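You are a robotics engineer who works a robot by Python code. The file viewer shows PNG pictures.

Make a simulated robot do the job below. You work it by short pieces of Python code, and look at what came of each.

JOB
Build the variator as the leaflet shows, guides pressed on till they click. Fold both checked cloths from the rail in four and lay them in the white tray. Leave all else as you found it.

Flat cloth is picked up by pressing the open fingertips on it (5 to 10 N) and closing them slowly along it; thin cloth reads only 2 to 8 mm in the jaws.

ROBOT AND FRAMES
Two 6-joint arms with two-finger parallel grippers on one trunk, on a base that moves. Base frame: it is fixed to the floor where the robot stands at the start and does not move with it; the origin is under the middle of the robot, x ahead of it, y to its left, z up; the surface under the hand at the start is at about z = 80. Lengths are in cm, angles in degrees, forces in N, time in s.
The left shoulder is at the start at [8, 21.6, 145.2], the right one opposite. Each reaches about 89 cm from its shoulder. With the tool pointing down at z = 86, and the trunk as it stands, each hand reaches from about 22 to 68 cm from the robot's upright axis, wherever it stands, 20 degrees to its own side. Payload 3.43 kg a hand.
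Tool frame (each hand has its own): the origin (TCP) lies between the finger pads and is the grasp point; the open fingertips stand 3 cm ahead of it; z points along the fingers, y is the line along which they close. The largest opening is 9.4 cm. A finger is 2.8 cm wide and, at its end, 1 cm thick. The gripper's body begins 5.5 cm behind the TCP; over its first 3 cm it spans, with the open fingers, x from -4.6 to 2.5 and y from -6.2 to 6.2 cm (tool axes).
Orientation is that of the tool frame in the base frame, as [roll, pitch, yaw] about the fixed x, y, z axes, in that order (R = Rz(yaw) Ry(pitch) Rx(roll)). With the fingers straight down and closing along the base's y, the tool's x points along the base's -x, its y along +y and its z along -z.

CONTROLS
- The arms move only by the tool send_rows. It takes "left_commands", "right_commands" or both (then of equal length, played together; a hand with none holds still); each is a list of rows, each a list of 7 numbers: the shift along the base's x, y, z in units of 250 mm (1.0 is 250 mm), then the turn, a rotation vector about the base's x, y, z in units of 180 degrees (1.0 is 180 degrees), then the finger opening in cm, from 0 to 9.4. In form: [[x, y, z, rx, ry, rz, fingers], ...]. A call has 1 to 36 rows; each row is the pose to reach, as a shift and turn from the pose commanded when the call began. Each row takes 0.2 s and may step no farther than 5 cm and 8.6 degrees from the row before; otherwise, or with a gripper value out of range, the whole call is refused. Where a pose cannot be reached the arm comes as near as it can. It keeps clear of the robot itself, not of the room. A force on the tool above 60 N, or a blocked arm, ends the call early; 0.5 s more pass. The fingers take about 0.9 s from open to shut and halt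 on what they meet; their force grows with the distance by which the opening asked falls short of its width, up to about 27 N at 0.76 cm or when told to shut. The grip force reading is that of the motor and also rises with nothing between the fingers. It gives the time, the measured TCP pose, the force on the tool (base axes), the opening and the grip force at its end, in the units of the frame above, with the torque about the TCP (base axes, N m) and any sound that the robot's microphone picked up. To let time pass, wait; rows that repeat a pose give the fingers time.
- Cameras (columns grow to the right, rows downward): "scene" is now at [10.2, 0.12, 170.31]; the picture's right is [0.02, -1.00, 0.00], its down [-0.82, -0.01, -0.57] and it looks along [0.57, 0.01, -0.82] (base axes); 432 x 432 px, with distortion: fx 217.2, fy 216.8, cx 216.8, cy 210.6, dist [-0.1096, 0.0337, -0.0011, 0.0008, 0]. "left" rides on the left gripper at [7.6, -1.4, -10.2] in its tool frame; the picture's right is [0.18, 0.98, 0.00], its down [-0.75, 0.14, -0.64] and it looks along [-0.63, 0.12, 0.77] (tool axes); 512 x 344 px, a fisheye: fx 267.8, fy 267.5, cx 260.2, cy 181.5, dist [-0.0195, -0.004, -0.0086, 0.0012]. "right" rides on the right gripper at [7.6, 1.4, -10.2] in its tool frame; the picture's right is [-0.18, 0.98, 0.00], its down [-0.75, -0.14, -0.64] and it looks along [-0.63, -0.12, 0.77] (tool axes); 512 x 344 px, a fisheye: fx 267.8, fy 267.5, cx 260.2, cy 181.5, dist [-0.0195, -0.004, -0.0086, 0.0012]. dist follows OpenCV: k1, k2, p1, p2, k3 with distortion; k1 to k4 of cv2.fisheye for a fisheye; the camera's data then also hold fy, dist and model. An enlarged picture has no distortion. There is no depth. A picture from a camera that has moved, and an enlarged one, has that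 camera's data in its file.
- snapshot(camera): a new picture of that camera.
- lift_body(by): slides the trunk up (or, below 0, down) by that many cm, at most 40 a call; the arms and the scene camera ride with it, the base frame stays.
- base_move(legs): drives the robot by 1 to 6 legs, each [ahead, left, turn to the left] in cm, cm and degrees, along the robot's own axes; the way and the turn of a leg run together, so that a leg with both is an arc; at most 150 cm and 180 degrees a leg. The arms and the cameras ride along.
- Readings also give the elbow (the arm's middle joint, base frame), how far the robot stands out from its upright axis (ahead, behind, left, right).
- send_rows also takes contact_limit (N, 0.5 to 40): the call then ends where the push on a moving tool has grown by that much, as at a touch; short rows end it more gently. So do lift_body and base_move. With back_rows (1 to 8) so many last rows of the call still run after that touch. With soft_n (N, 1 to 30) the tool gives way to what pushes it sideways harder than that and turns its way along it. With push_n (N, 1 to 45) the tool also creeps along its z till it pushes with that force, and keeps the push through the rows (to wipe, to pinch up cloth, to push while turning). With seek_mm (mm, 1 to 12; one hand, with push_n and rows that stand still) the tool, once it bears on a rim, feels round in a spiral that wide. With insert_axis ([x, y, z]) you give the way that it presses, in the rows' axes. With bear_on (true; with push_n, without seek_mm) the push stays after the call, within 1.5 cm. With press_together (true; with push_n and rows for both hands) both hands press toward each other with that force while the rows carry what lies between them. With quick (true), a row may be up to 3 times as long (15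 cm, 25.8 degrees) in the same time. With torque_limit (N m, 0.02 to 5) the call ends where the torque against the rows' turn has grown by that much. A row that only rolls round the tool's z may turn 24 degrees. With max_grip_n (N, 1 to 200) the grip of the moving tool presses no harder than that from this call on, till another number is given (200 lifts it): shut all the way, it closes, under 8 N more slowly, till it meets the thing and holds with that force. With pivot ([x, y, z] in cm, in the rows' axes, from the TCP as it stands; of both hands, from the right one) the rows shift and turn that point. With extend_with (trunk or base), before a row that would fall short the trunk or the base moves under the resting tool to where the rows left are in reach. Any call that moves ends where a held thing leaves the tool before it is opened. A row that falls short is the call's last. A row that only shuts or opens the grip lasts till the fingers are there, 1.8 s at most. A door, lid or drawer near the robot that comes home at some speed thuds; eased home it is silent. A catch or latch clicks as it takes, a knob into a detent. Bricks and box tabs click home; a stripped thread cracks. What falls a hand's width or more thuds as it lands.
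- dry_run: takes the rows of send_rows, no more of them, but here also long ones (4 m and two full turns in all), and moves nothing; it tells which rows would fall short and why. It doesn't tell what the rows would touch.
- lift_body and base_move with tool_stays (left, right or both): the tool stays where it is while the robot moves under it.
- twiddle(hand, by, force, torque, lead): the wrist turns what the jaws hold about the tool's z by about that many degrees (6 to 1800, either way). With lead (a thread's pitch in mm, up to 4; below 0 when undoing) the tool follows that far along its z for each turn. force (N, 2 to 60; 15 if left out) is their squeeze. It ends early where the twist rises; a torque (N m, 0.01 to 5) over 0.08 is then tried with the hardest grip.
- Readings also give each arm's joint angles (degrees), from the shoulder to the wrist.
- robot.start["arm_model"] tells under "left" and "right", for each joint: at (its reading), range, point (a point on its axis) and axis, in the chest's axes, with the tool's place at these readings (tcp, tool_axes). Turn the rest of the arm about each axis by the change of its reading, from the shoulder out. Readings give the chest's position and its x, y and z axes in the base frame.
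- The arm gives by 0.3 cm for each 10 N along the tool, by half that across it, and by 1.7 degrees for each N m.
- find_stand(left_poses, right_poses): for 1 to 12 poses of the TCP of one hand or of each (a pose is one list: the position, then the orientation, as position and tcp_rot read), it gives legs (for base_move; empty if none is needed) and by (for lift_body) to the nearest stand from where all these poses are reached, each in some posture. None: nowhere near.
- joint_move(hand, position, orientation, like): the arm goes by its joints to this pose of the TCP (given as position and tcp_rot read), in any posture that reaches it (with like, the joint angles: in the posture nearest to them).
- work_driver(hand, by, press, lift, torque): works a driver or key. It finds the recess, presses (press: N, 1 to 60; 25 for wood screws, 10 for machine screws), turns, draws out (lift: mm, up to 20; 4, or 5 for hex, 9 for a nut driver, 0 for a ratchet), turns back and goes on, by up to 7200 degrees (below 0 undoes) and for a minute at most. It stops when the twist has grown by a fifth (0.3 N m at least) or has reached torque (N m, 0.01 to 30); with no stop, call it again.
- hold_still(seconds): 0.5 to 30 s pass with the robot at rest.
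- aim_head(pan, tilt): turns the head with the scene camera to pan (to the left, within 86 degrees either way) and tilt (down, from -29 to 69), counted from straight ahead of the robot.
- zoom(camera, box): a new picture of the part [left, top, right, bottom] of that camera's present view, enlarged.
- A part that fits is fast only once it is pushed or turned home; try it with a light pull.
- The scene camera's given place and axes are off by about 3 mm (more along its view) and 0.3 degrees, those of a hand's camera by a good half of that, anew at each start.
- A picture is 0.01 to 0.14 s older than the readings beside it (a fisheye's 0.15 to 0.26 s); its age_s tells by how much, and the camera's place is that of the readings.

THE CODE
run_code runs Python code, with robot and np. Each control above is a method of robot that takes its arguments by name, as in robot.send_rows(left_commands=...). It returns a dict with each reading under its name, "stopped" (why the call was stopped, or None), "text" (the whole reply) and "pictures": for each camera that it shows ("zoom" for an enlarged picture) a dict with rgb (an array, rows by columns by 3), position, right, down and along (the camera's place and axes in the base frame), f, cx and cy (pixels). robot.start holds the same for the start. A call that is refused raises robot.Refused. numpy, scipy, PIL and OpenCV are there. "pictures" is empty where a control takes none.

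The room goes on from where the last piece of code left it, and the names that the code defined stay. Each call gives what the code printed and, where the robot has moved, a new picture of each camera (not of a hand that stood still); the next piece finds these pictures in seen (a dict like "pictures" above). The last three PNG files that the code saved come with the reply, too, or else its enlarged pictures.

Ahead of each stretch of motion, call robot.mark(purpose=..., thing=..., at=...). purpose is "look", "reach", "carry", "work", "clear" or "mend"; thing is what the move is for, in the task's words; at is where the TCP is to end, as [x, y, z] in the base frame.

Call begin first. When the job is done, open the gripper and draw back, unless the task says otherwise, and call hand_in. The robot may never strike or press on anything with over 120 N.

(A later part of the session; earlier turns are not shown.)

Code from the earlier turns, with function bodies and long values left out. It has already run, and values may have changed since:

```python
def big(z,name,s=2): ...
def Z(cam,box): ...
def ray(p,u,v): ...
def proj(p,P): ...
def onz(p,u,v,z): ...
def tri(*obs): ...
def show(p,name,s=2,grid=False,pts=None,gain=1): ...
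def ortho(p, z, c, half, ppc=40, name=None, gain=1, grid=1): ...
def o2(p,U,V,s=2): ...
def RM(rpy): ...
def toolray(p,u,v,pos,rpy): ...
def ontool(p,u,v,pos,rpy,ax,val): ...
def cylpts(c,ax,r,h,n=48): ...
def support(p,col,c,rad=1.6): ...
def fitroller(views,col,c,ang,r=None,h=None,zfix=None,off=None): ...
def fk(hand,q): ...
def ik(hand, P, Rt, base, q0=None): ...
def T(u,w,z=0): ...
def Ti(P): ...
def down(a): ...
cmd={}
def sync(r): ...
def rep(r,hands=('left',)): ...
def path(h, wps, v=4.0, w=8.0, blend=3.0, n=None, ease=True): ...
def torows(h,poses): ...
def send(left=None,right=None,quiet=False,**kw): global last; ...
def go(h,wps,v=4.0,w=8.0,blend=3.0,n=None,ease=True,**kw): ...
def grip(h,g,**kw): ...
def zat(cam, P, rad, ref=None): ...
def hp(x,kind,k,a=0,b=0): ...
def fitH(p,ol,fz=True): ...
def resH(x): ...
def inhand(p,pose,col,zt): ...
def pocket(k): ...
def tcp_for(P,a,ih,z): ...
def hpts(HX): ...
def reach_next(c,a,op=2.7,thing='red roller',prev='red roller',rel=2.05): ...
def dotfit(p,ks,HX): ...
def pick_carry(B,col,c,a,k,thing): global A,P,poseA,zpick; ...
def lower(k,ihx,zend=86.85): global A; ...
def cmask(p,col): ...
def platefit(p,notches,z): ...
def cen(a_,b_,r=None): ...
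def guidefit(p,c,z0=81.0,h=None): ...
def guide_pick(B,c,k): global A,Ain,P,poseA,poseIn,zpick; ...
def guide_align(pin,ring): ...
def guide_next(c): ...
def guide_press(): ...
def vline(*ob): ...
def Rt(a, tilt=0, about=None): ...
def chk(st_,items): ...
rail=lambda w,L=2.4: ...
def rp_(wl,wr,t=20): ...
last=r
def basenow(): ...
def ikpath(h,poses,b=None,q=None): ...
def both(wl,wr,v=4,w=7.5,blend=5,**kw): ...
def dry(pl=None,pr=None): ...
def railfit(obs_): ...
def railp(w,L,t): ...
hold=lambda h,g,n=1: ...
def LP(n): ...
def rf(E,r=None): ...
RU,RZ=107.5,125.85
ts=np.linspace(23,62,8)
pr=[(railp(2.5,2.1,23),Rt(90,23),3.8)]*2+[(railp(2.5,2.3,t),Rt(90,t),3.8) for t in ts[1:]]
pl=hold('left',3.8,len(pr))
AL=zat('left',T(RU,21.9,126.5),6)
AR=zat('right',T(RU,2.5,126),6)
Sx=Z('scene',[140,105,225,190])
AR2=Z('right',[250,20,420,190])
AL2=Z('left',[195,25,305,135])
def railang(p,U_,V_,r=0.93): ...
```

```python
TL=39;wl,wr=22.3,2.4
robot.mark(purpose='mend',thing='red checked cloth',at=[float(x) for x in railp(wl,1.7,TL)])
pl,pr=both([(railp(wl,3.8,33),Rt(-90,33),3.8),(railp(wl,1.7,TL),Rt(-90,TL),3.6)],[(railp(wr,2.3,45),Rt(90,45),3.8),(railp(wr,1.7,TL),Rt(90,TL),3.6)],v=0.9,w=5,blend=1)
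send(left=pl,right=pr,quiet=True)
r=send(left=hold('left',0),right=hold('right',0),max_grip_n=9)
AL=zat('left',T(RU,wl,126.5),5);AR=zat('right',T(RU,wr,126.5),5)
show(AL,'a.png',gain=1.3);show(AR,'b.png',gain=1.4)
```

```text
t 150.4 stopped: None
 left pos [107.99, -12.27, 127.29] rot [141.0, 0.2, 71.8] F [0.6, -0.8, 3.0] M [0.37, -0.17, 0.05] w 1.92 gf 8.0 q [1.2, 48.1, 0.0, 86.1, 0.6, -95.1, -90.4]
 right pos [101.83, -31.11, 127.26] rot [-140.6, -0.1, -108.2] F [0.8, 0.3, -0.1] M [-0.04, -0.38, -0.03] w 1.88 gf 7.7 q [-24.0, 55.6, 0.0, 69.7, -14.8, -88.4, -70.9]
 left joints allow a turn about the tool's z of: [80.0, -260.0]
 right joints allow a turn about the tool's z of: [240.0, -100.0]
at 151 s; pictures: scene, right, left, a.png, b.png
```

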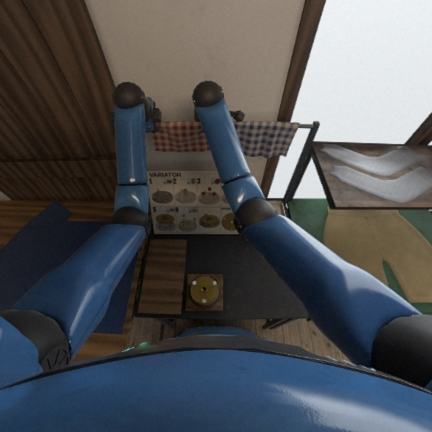

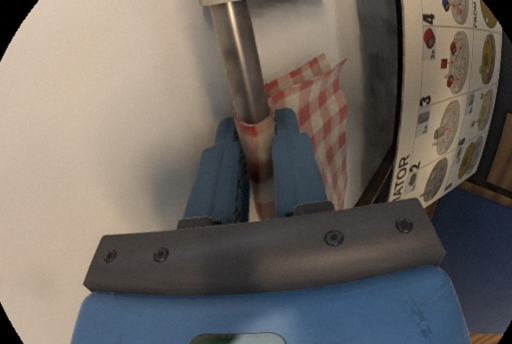

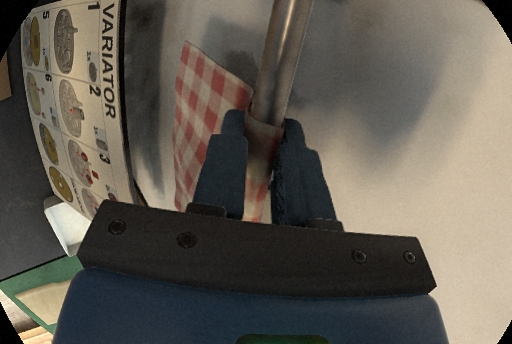

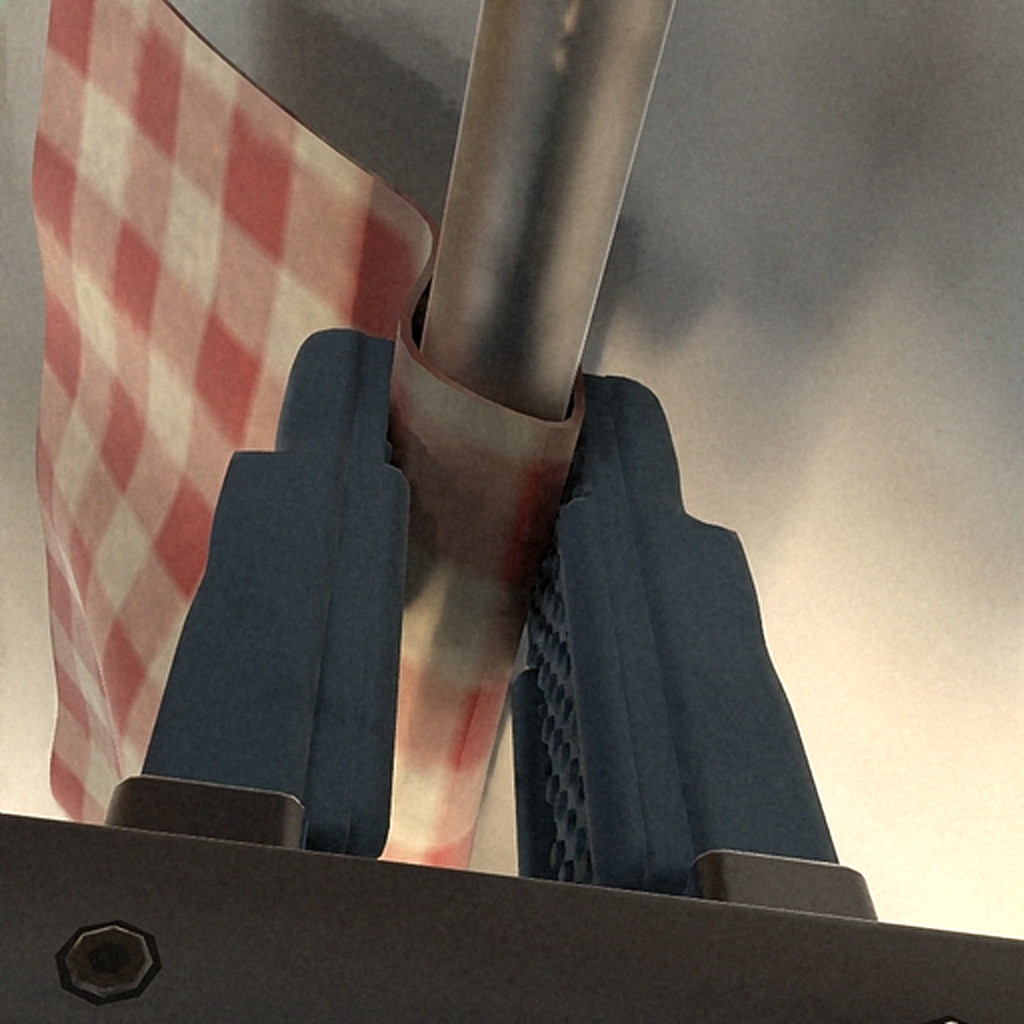

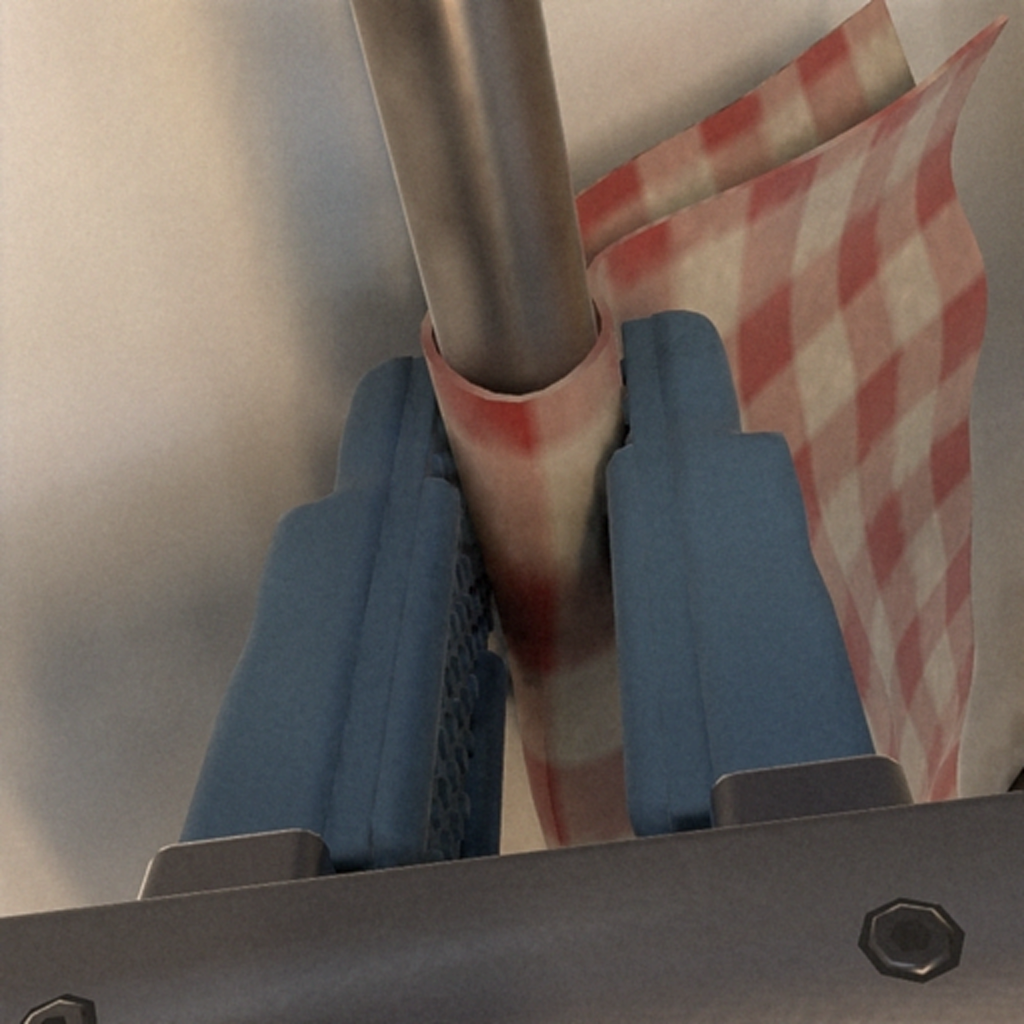

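```python
robot.mark(purpose='work',thing='red checked cloth',at=[float(x) for x in railp(wl,4.6,TL)])
Ls=np.linspace(1.9,2.7,5)
r=send(left=[(railp(wl,L,TL),Rt(-90,TL),0) for L in Ls],right=[(railp(wr,L,TL),Rt(90,TL),0) for L in Ls],max_grip_n=9)
AL=zat('left',T(RU,wl,126.5),5);AR=zat('right',T(RU,wr,126.5),5)
show(AL,'a.png',gain=1.3);show(AR,'b.png',gain=1.4)
```

```text
t 152.6 stopped: None
 left pos [107.95, -12.24, 127.35] rot [141.4, 0.4, 71.7] F [4.3, -3.9, -3.4] M [0.55, -0.08, 0.1] w 1.88 gf 7.8 q [1.3, 47.9, 0.0, 87.4, 0.9, -96.5, -90.4]
 right pos [101.82, -31.1, 127.29] rot [-141.2, -0.1, -108.3] F [6.9, -1.3, -6.1] M [0.08, -0.32, -0.01] w 1.88 gf 7.8 q [-24.1, 55.5, 0.0, 70.9, -14.8, -89.8, -71.1]
 left joints allow a turn about the tool's z of: [80.0, -260.0]
 right joints allow a turn about the tool's z of: [240.0, -100.0]
at 153 s; pictures: scene, a.png, b.png
```

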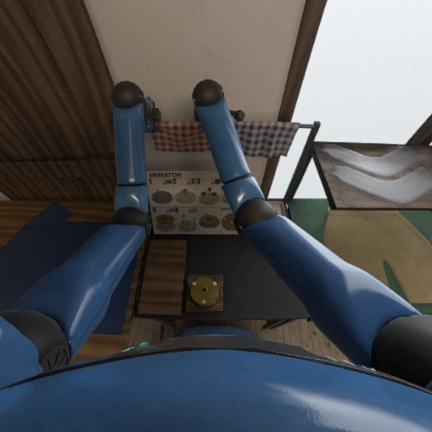

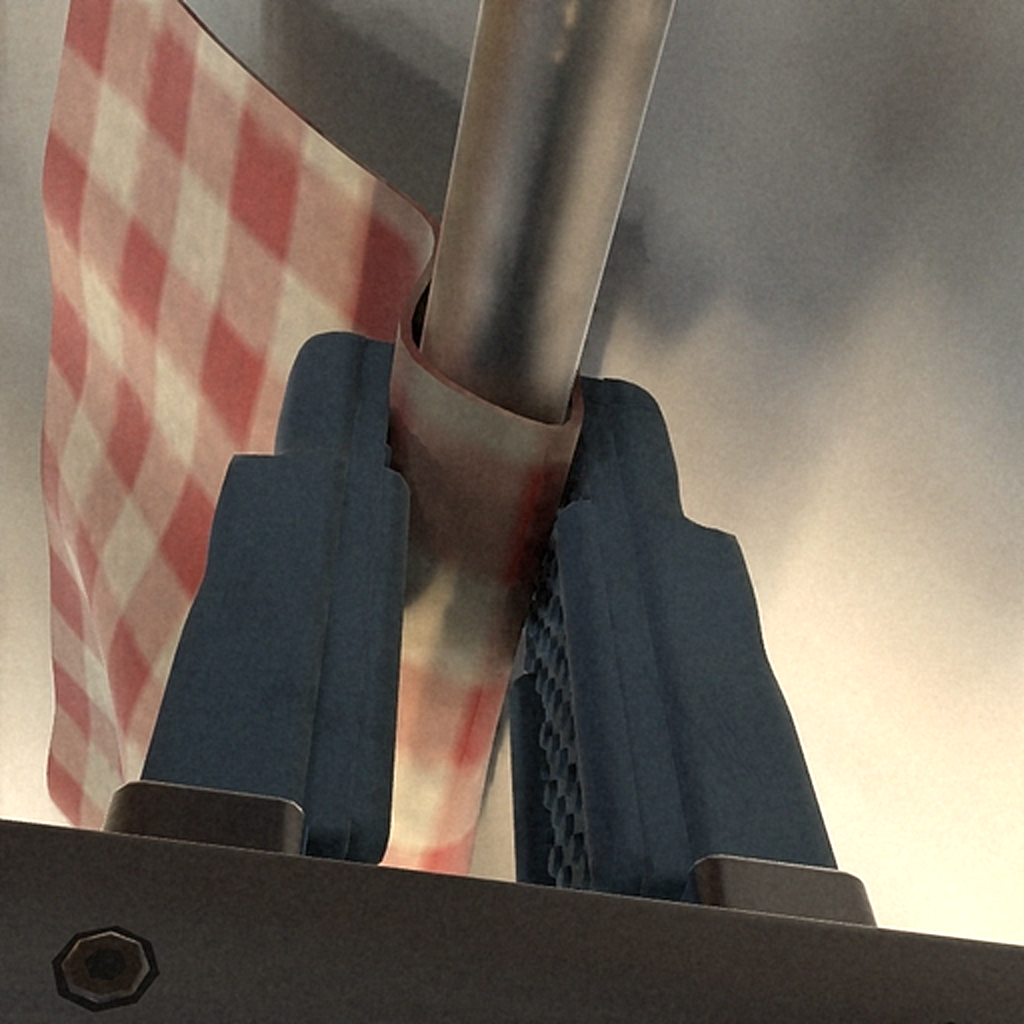

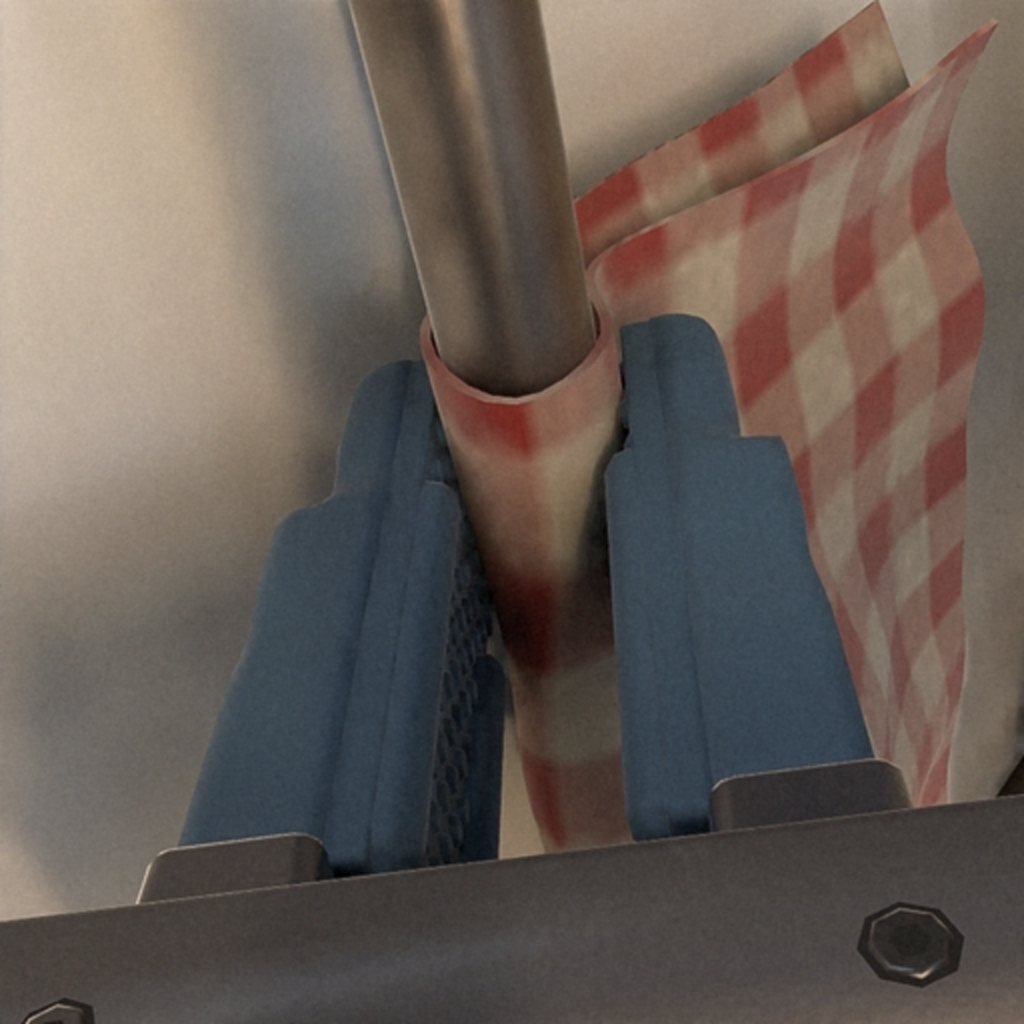

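```python
def Lnow(h): 
    q=Ti(last[h+'_position']);d=Ti(Rt(0,TL)[:,2]);v=np.array([RU,q[1],RZ])-q;return round(float(v@d),2),round(float(np.cross(d,v)[1]),2)
Ls=np.r_[2.7,2.7,np.linspace(2.78,3.4,10)]
r=send(left=[(railp(wl,L,TL),Rt(-90,TL),0) for L in Ls],right=[(railp(wr,L,TL),Rt(90,TL),0) for L in Ls],max_grip_n=3)
print(Lnow('left'),Lnow('right'))
AL=zat('left',T(RU,wl,126.5),5);AR=zat('right',T(RU,wr,126.5),5)
show(AL,'a.png',gain=1.3);show(AR,'b.png',gain=1.4)
```

```text
t 155.4 stopped: None
 left pos [107.31, -12.0, 128.16] rot [141.1, -0.1, 71.7] F [3.6, -3.2, -3.1] M [0.36, -0.36, 0.01] w 1.9 gf 3.0 q [1.2, 47.9, 0.0, 89.0, 0.5, -97.8, -90.7]
 right pos [101.13, -30.94, 128.14] rot [-140.8, -0.1, -108.2] F [4.1, -0.5, -3.0] M [0.0, -0.39, -0.18] w 1.92 gf 3.8 q [-24.3, 55.2, 0.0, 73.0, -15.0, -91.3, -71.4]
 left joints allow a turn about the tool's z of: [80.0, -260.0]
 right joints allow a turn about the tool's z of: [240.0, -100.0]
(2.96, 0.02) (2.89, 0.07)
at 156 s; pictures: scene, right, left, a.png, b.png
```

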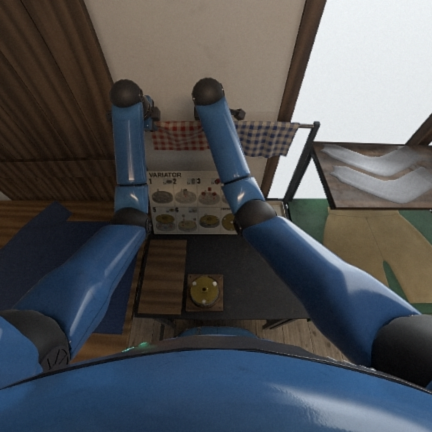

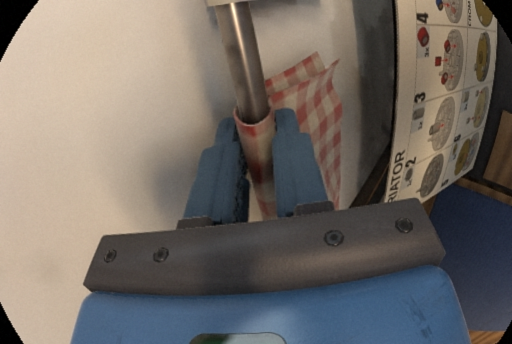

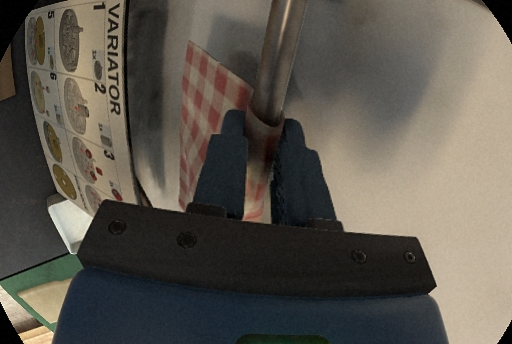

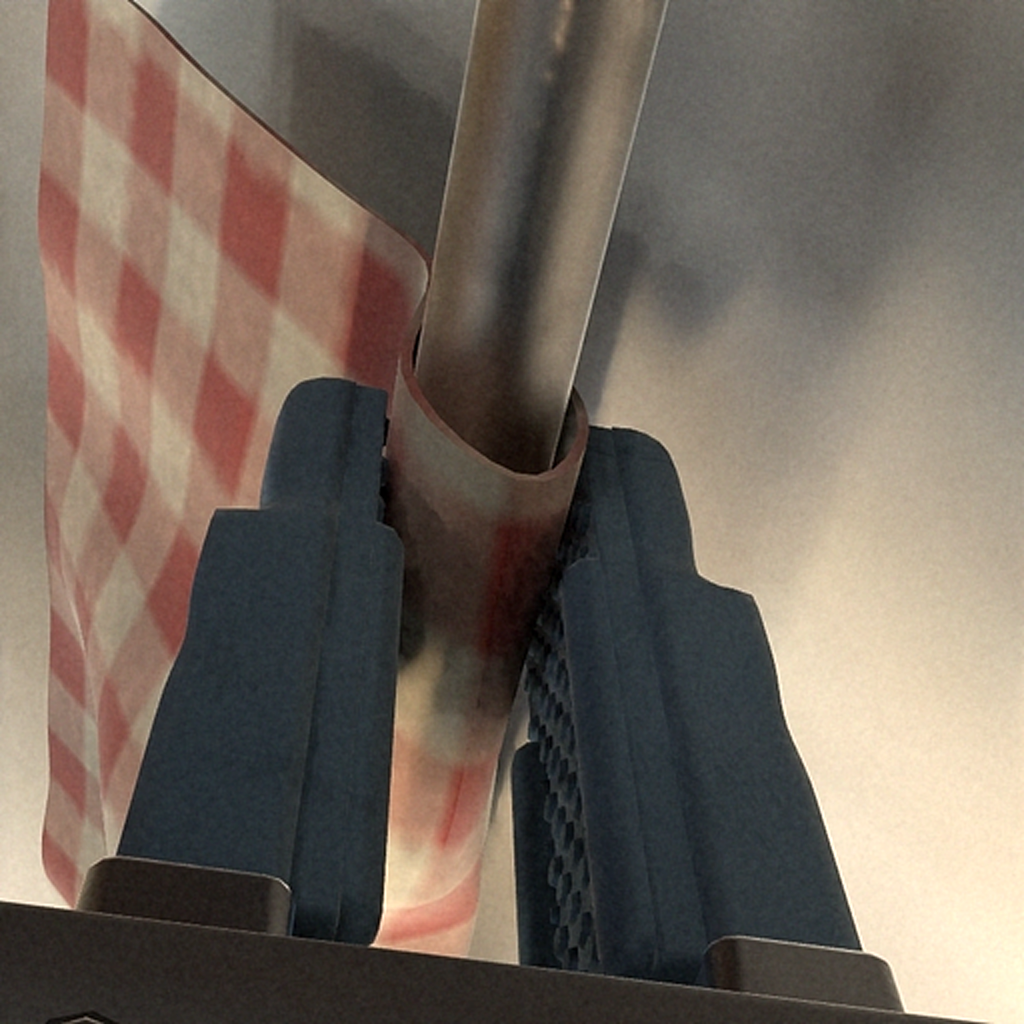

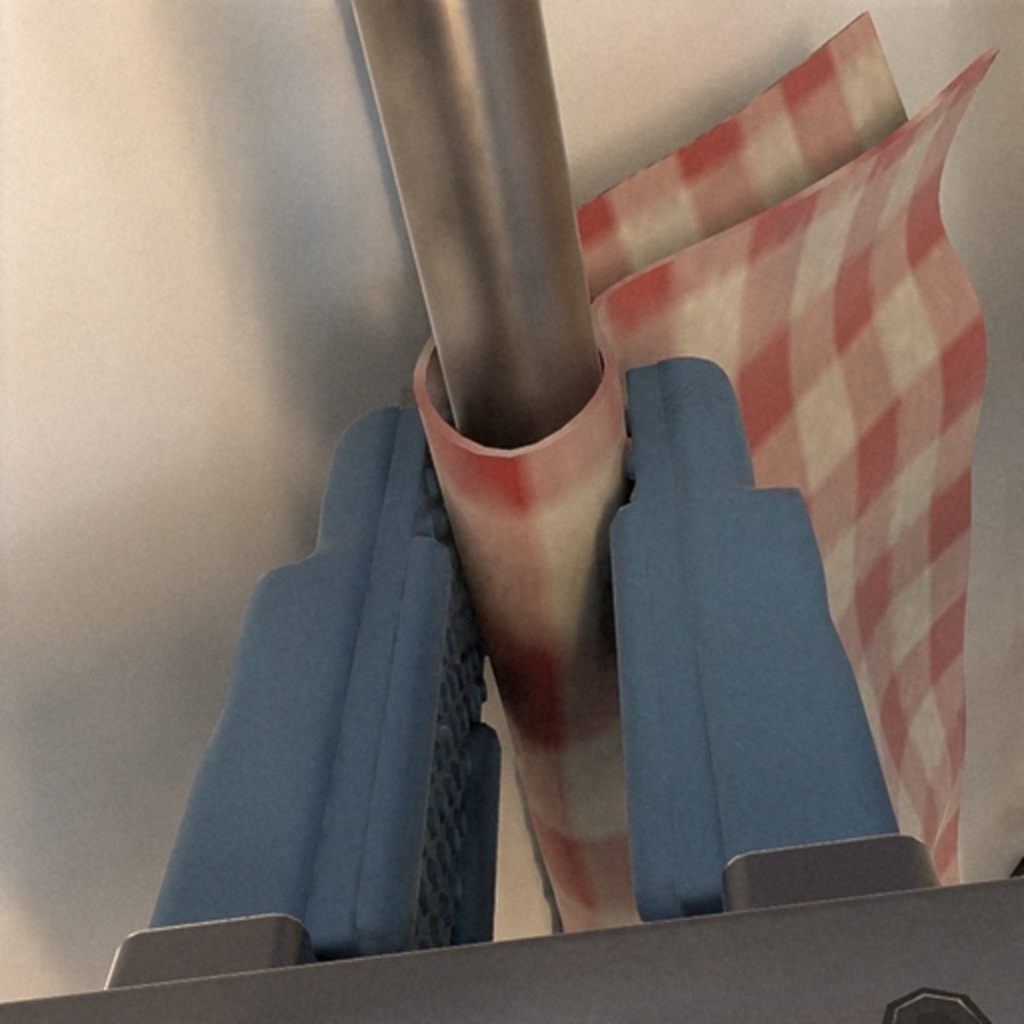

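```python
Ls=np.linspace(3.44,3.68,6)
r=send(left=[(railp(wl,L,TL),Rt(-90,TL),0) for L in Ls],right=[(railp(wr,L,TL),Rt(90,TL),0) for L in Ls],max_grip_n=3)
print(Lnow('left'),Lnow('right'))
AL=zat('left',T(RU,wl,126.5),5);AR=zat('right',T(RU,wr,126.5),5)
show(AL,'a.png',gain=1.3);show(AR,'b.png',gain=1.4)
```

```text
t 158.6 stopped: None
 left pos [106.68, -11.78, 128.86] rot [140.8, -0.2, 71.7] F [-0.7, -0.2, 2.4] M [0.36, -0.09, 0.02] w 1.2 gf 2.3 q [1.2, 48.0, 0.0, 89.8, 0.5, -98.6, -90.7]
 right pos [100.56, -30.64, 128.89] rot [-140.8, -0.1, -108.3] F [-0.5, 0.7, 2.0] M [-0.14, -0.05, -0.09] w 1.06 gf 2.6 q [-24.5, 55.5, 0.0, 73.4, -15.1, -92.2, -71.4]
 left joints allow a turn about the tool's z of: [80.0, -260.0]
 right joints allow a turn about the tool's z of: [240.0, -100.0]
(3.92, -0.06) (3.88, 0.04)
at 160 s; pictures: scene, right, left, a.png, b.png
```

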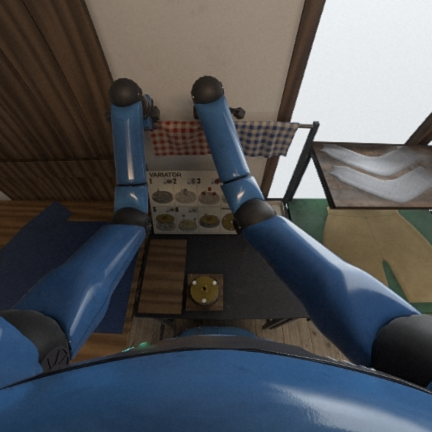

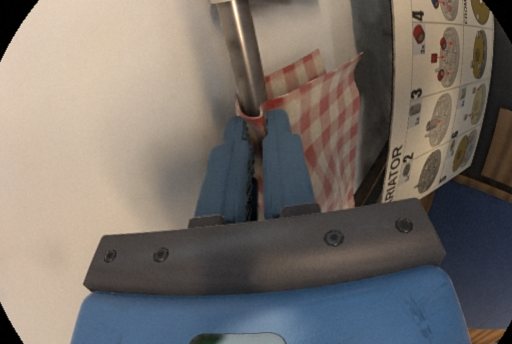

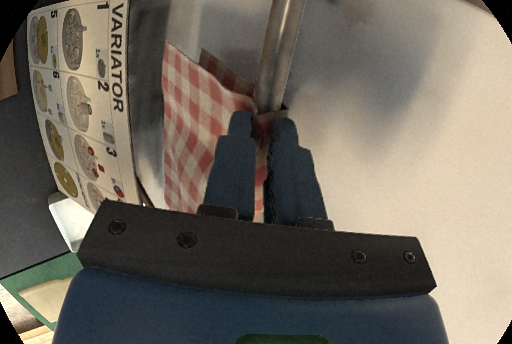

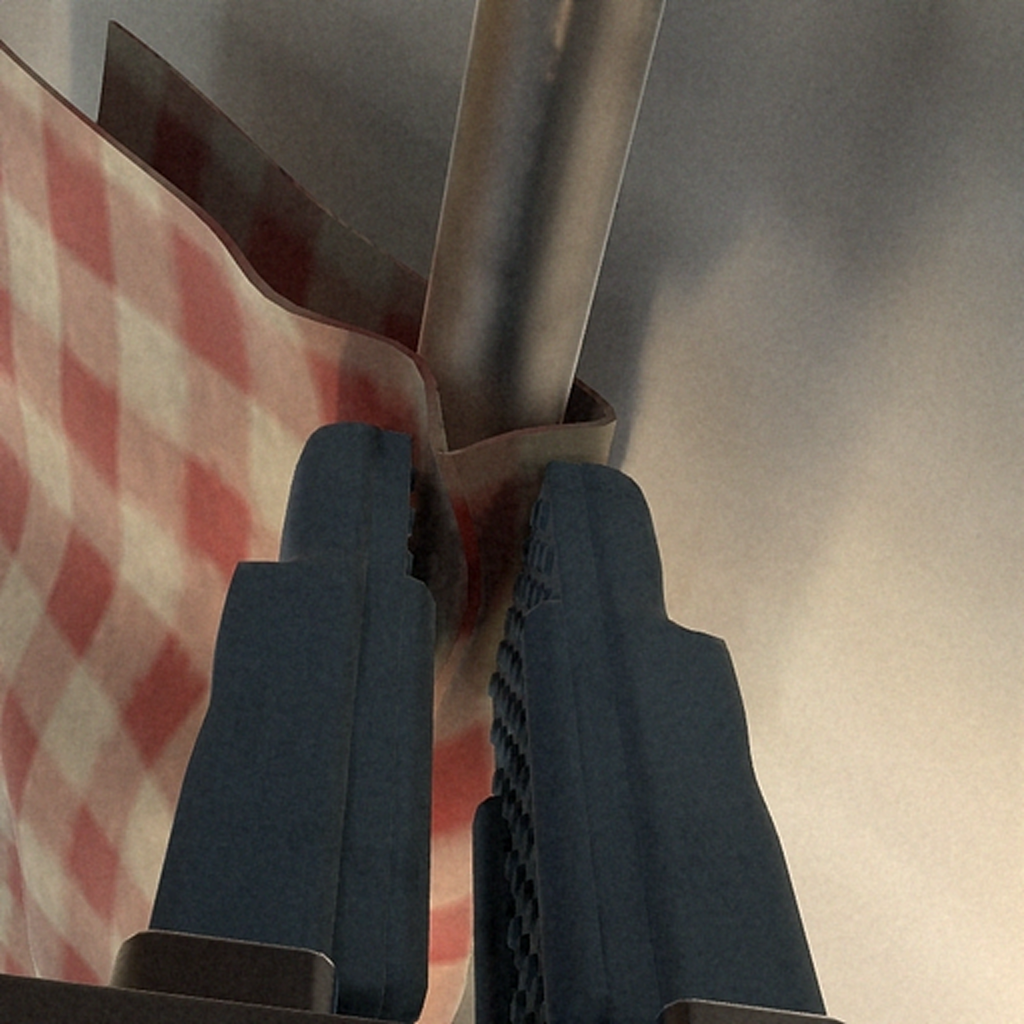

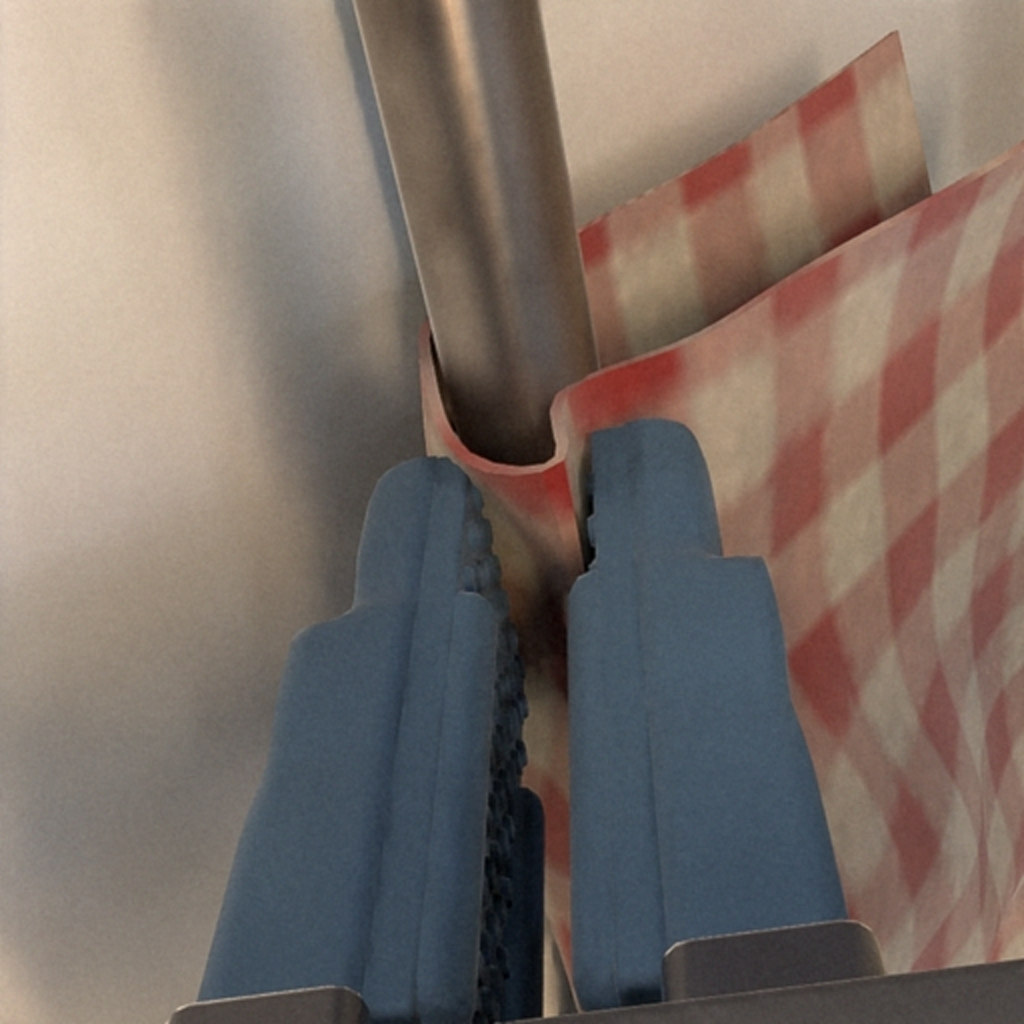

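```python
r=send(left=hold('left',0),right=hold('right',0),max_grip_n=200)
print(Lnow('left'),Lnow('right'))
AL=zat('left',T(RU,wl,126.5),4);AR=zat('right',T(RU,wr,126.5),4)
show(AL,'a.png',gain=1.5);show(AR,'b.png',gain=1.5)
Sx=Z('scene',[140,105,225,190]);show(Sx,'c.png',gain=1.4)
```

```text
t 160.8 stopped: None
 left pos [106.35, -11.66, 128.8] rot [141.5, -0.1, 71.9] F [-5.8, 1.8, 0.0] M [0.35, 0.22, 0.13] w 0.32 gf 9.7 q [1.2, 48.0, 0.0, 89.9, 0.4, -99.4, -90.5]
 right pos [100.48, -30.59, 129.25] rot [-140.0, -0.1, -108.2] F [2.6, 0.6, 6.3] M [-0.25, -0.25, -0.06] w 0.38 gf 26.7 q [-24.6, 55.3, 0.0, 74.0, -15.3, -91.9, -71.6]
 left joints allow a turn about the tool's z of: [80.0, -260.0]
 right joints allow a turn about the tool's z of: [240.0, -100.0]
(4.1, -0.37) (4.21, 0.2)
at 162 s; pictures: scene, right, left, a.png, b.png, c.png
```

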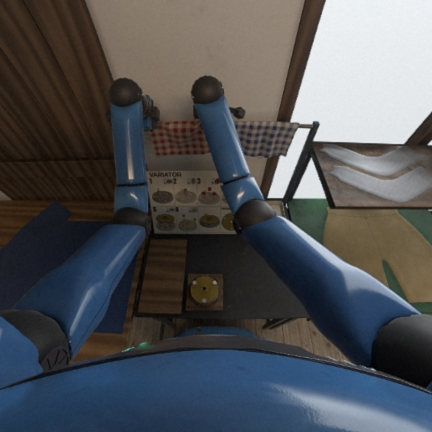

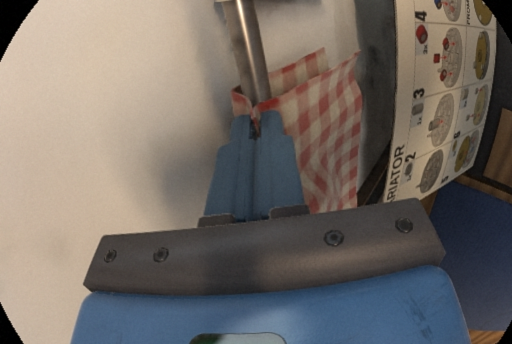

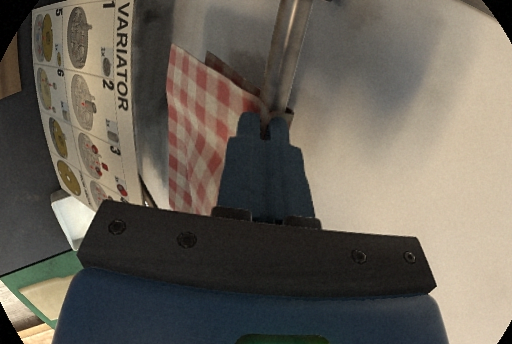

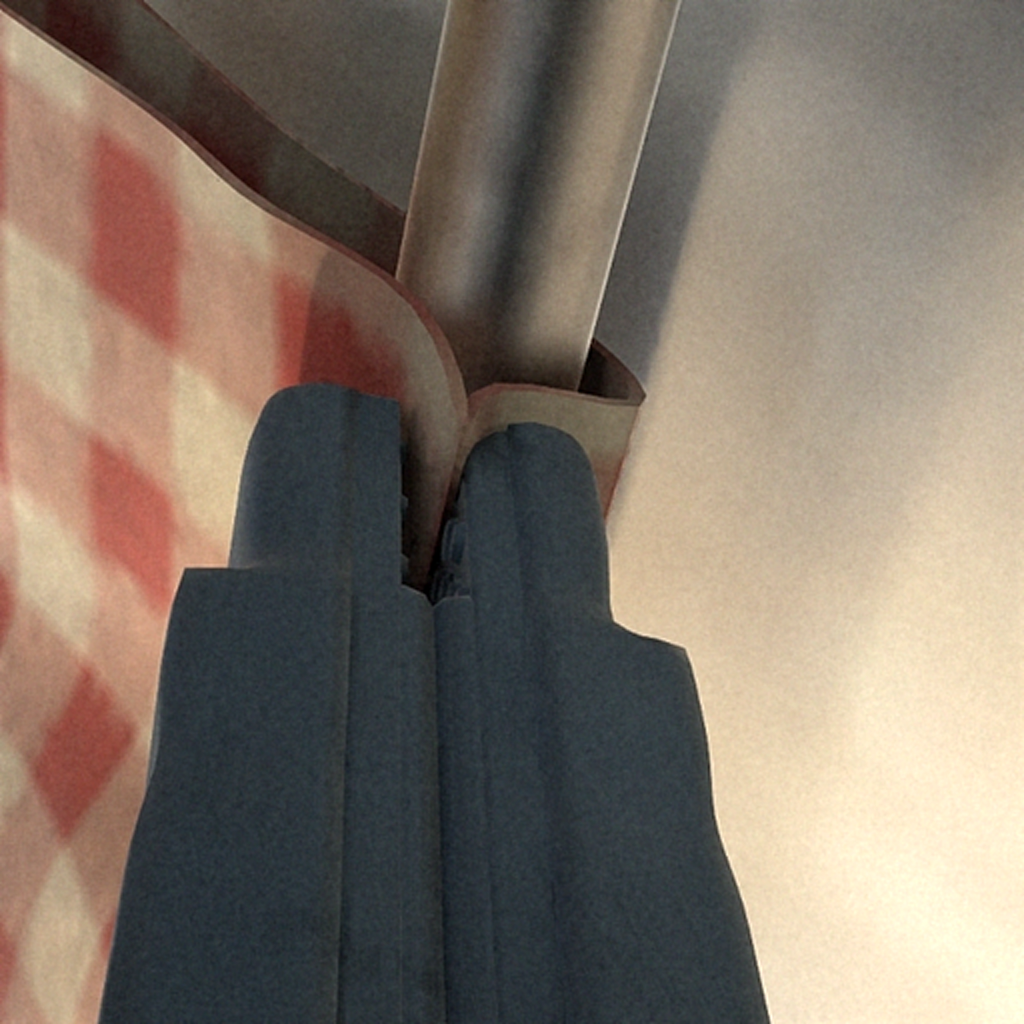

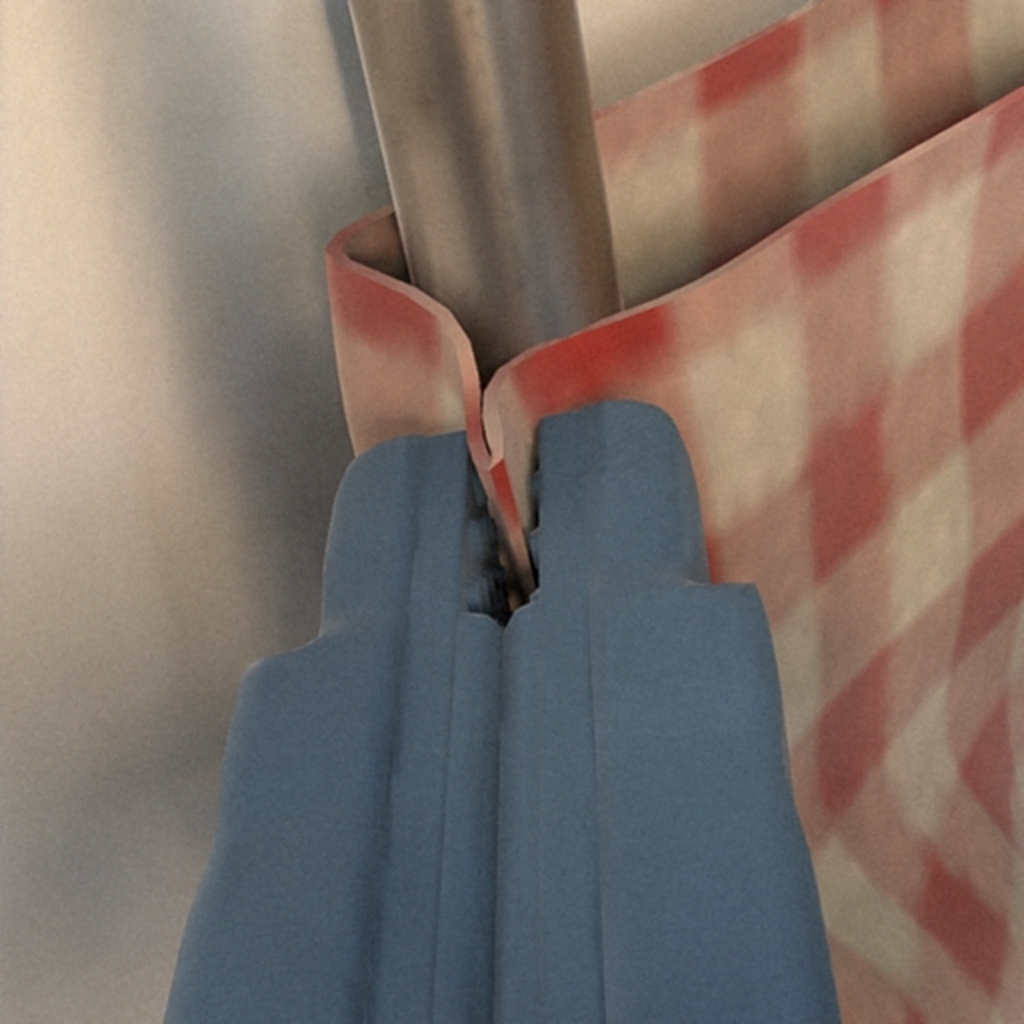

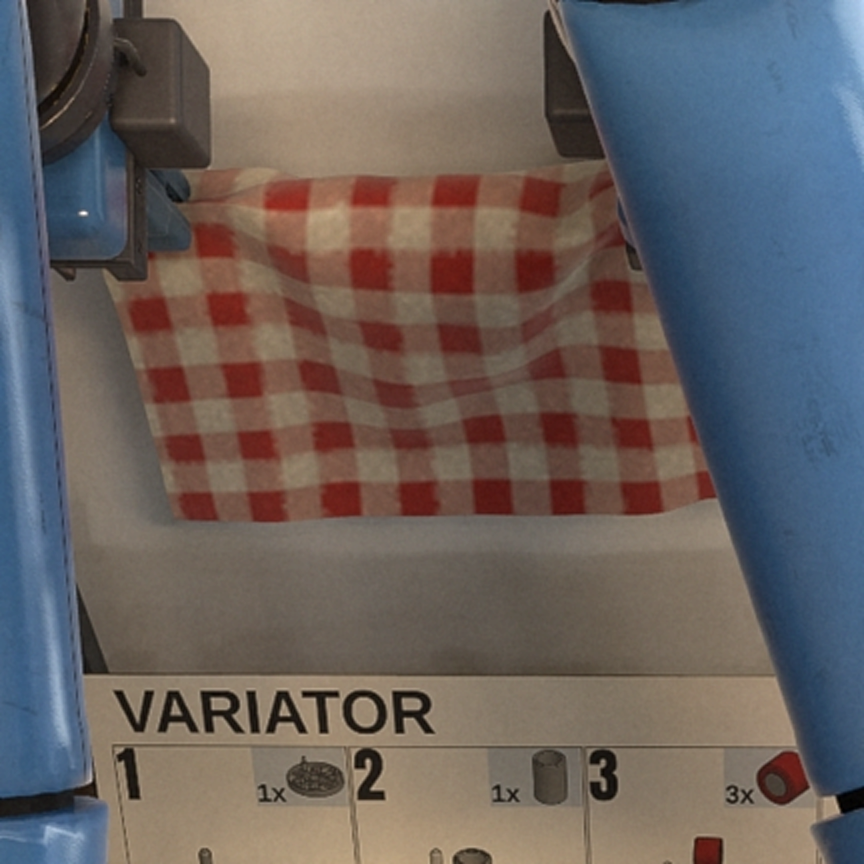

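```python
robot.mark(purpose='carry',thing='red checked cloth',at=[float(x) for x in T(88,wl,130)])
def offrail(w,a): return [(railp(w,6.0,TL),Rt(a,TL),0),(T(97,w,134.5),Rt(a,46),0),(T(88,w,130),Rt(a,50),0)]
pl,pr=both(offrail(wl,-90),offrail(wr,90),v=1.8,w=4,blend=3)
ikpath('left',pl);ikpath('right',pr)
r=send(left=pl,right=pr)
Sx=Z('scene',[110,110,260,260]);show(Sx,'c.png',gain=1.4)
```

```text
left n 13 max err 0.0 q6 [-100, -102, -104, -106, -107, -109, -110, -110, -111, -111, -111, -110, -110] last [   2.   27.    0.  133.    1. -110.  -91.]
right n 13 max err 0.0 q6 [-93, -96, -98, -100, -101, -103, -104, -104, -105, -105, -105, -105, -105] last [ -35.   34.    0.  117.  -27. -105.  -73.]
t 165.3 stopped: None
 left pos [90.42, -6.45, 130.09] rot [129.8, -0.2, 71.8] F [0.4, -0.1, -1.4] M [0.25, -0.14, -0.08] w 0.28 gf 8.5 q [1.6, 26.6, 0.0, 134.1, 0.8, -110.6, -90.6]
 right pos [84.13, -25.26, 130.15] rot [-130.1, 0.0, -108.2] F [-0.5, 1.0, -0.9] M [-0.01, -0.06, -0.14] w 0.26 gf 26.9 q [-35.9, 33.7, 0.0, 118.1, -27.5, -105.9, -73.5]
 left joints allow a turn about the tool's z of: [80.0, -260.0]
 right joints allow a turn about the tool's z of: [240.0, -90.0]
at 166 s; pictures: scene, right, left, c.png
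```

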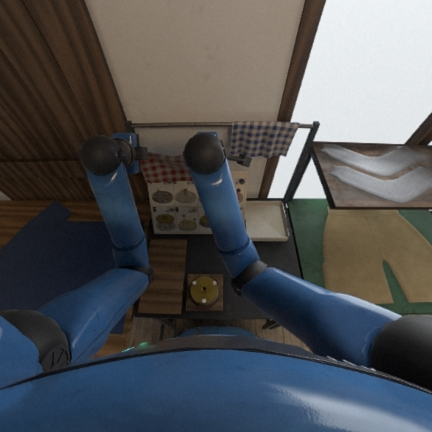

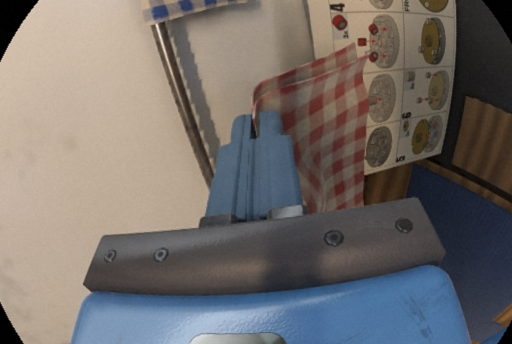

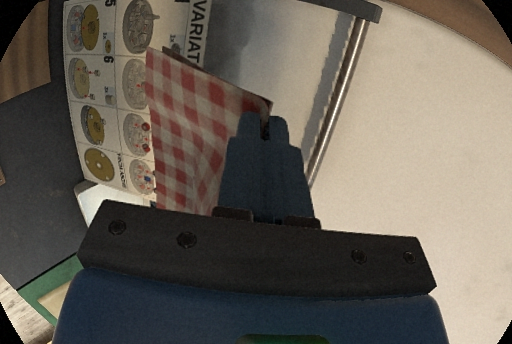

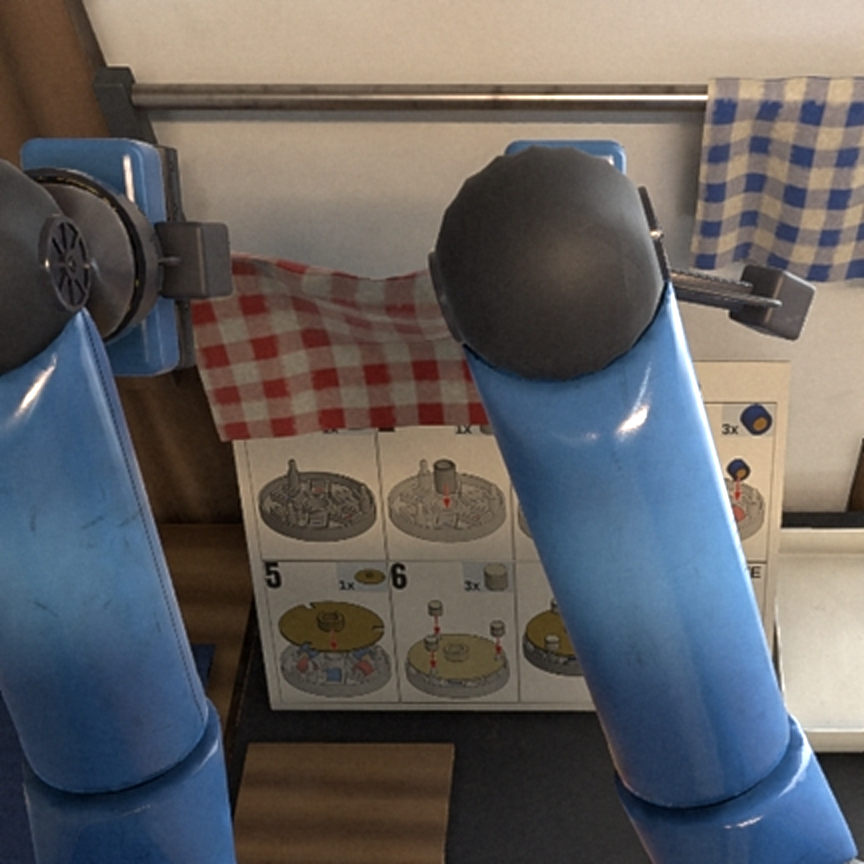

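```python
AL=Z('left',[120,30,310,220]);AR=Z('right',[220,30,410,220]);Sy=Z('scene',[135,145,205,195])
show(AL,'a.png',gain=1.5);show(AR,'b.png',gain=1.3);show(Sy,'c.png',gain=1.4)
```

```text
at 167 s; pictures: a.png, b.png, c.png
```

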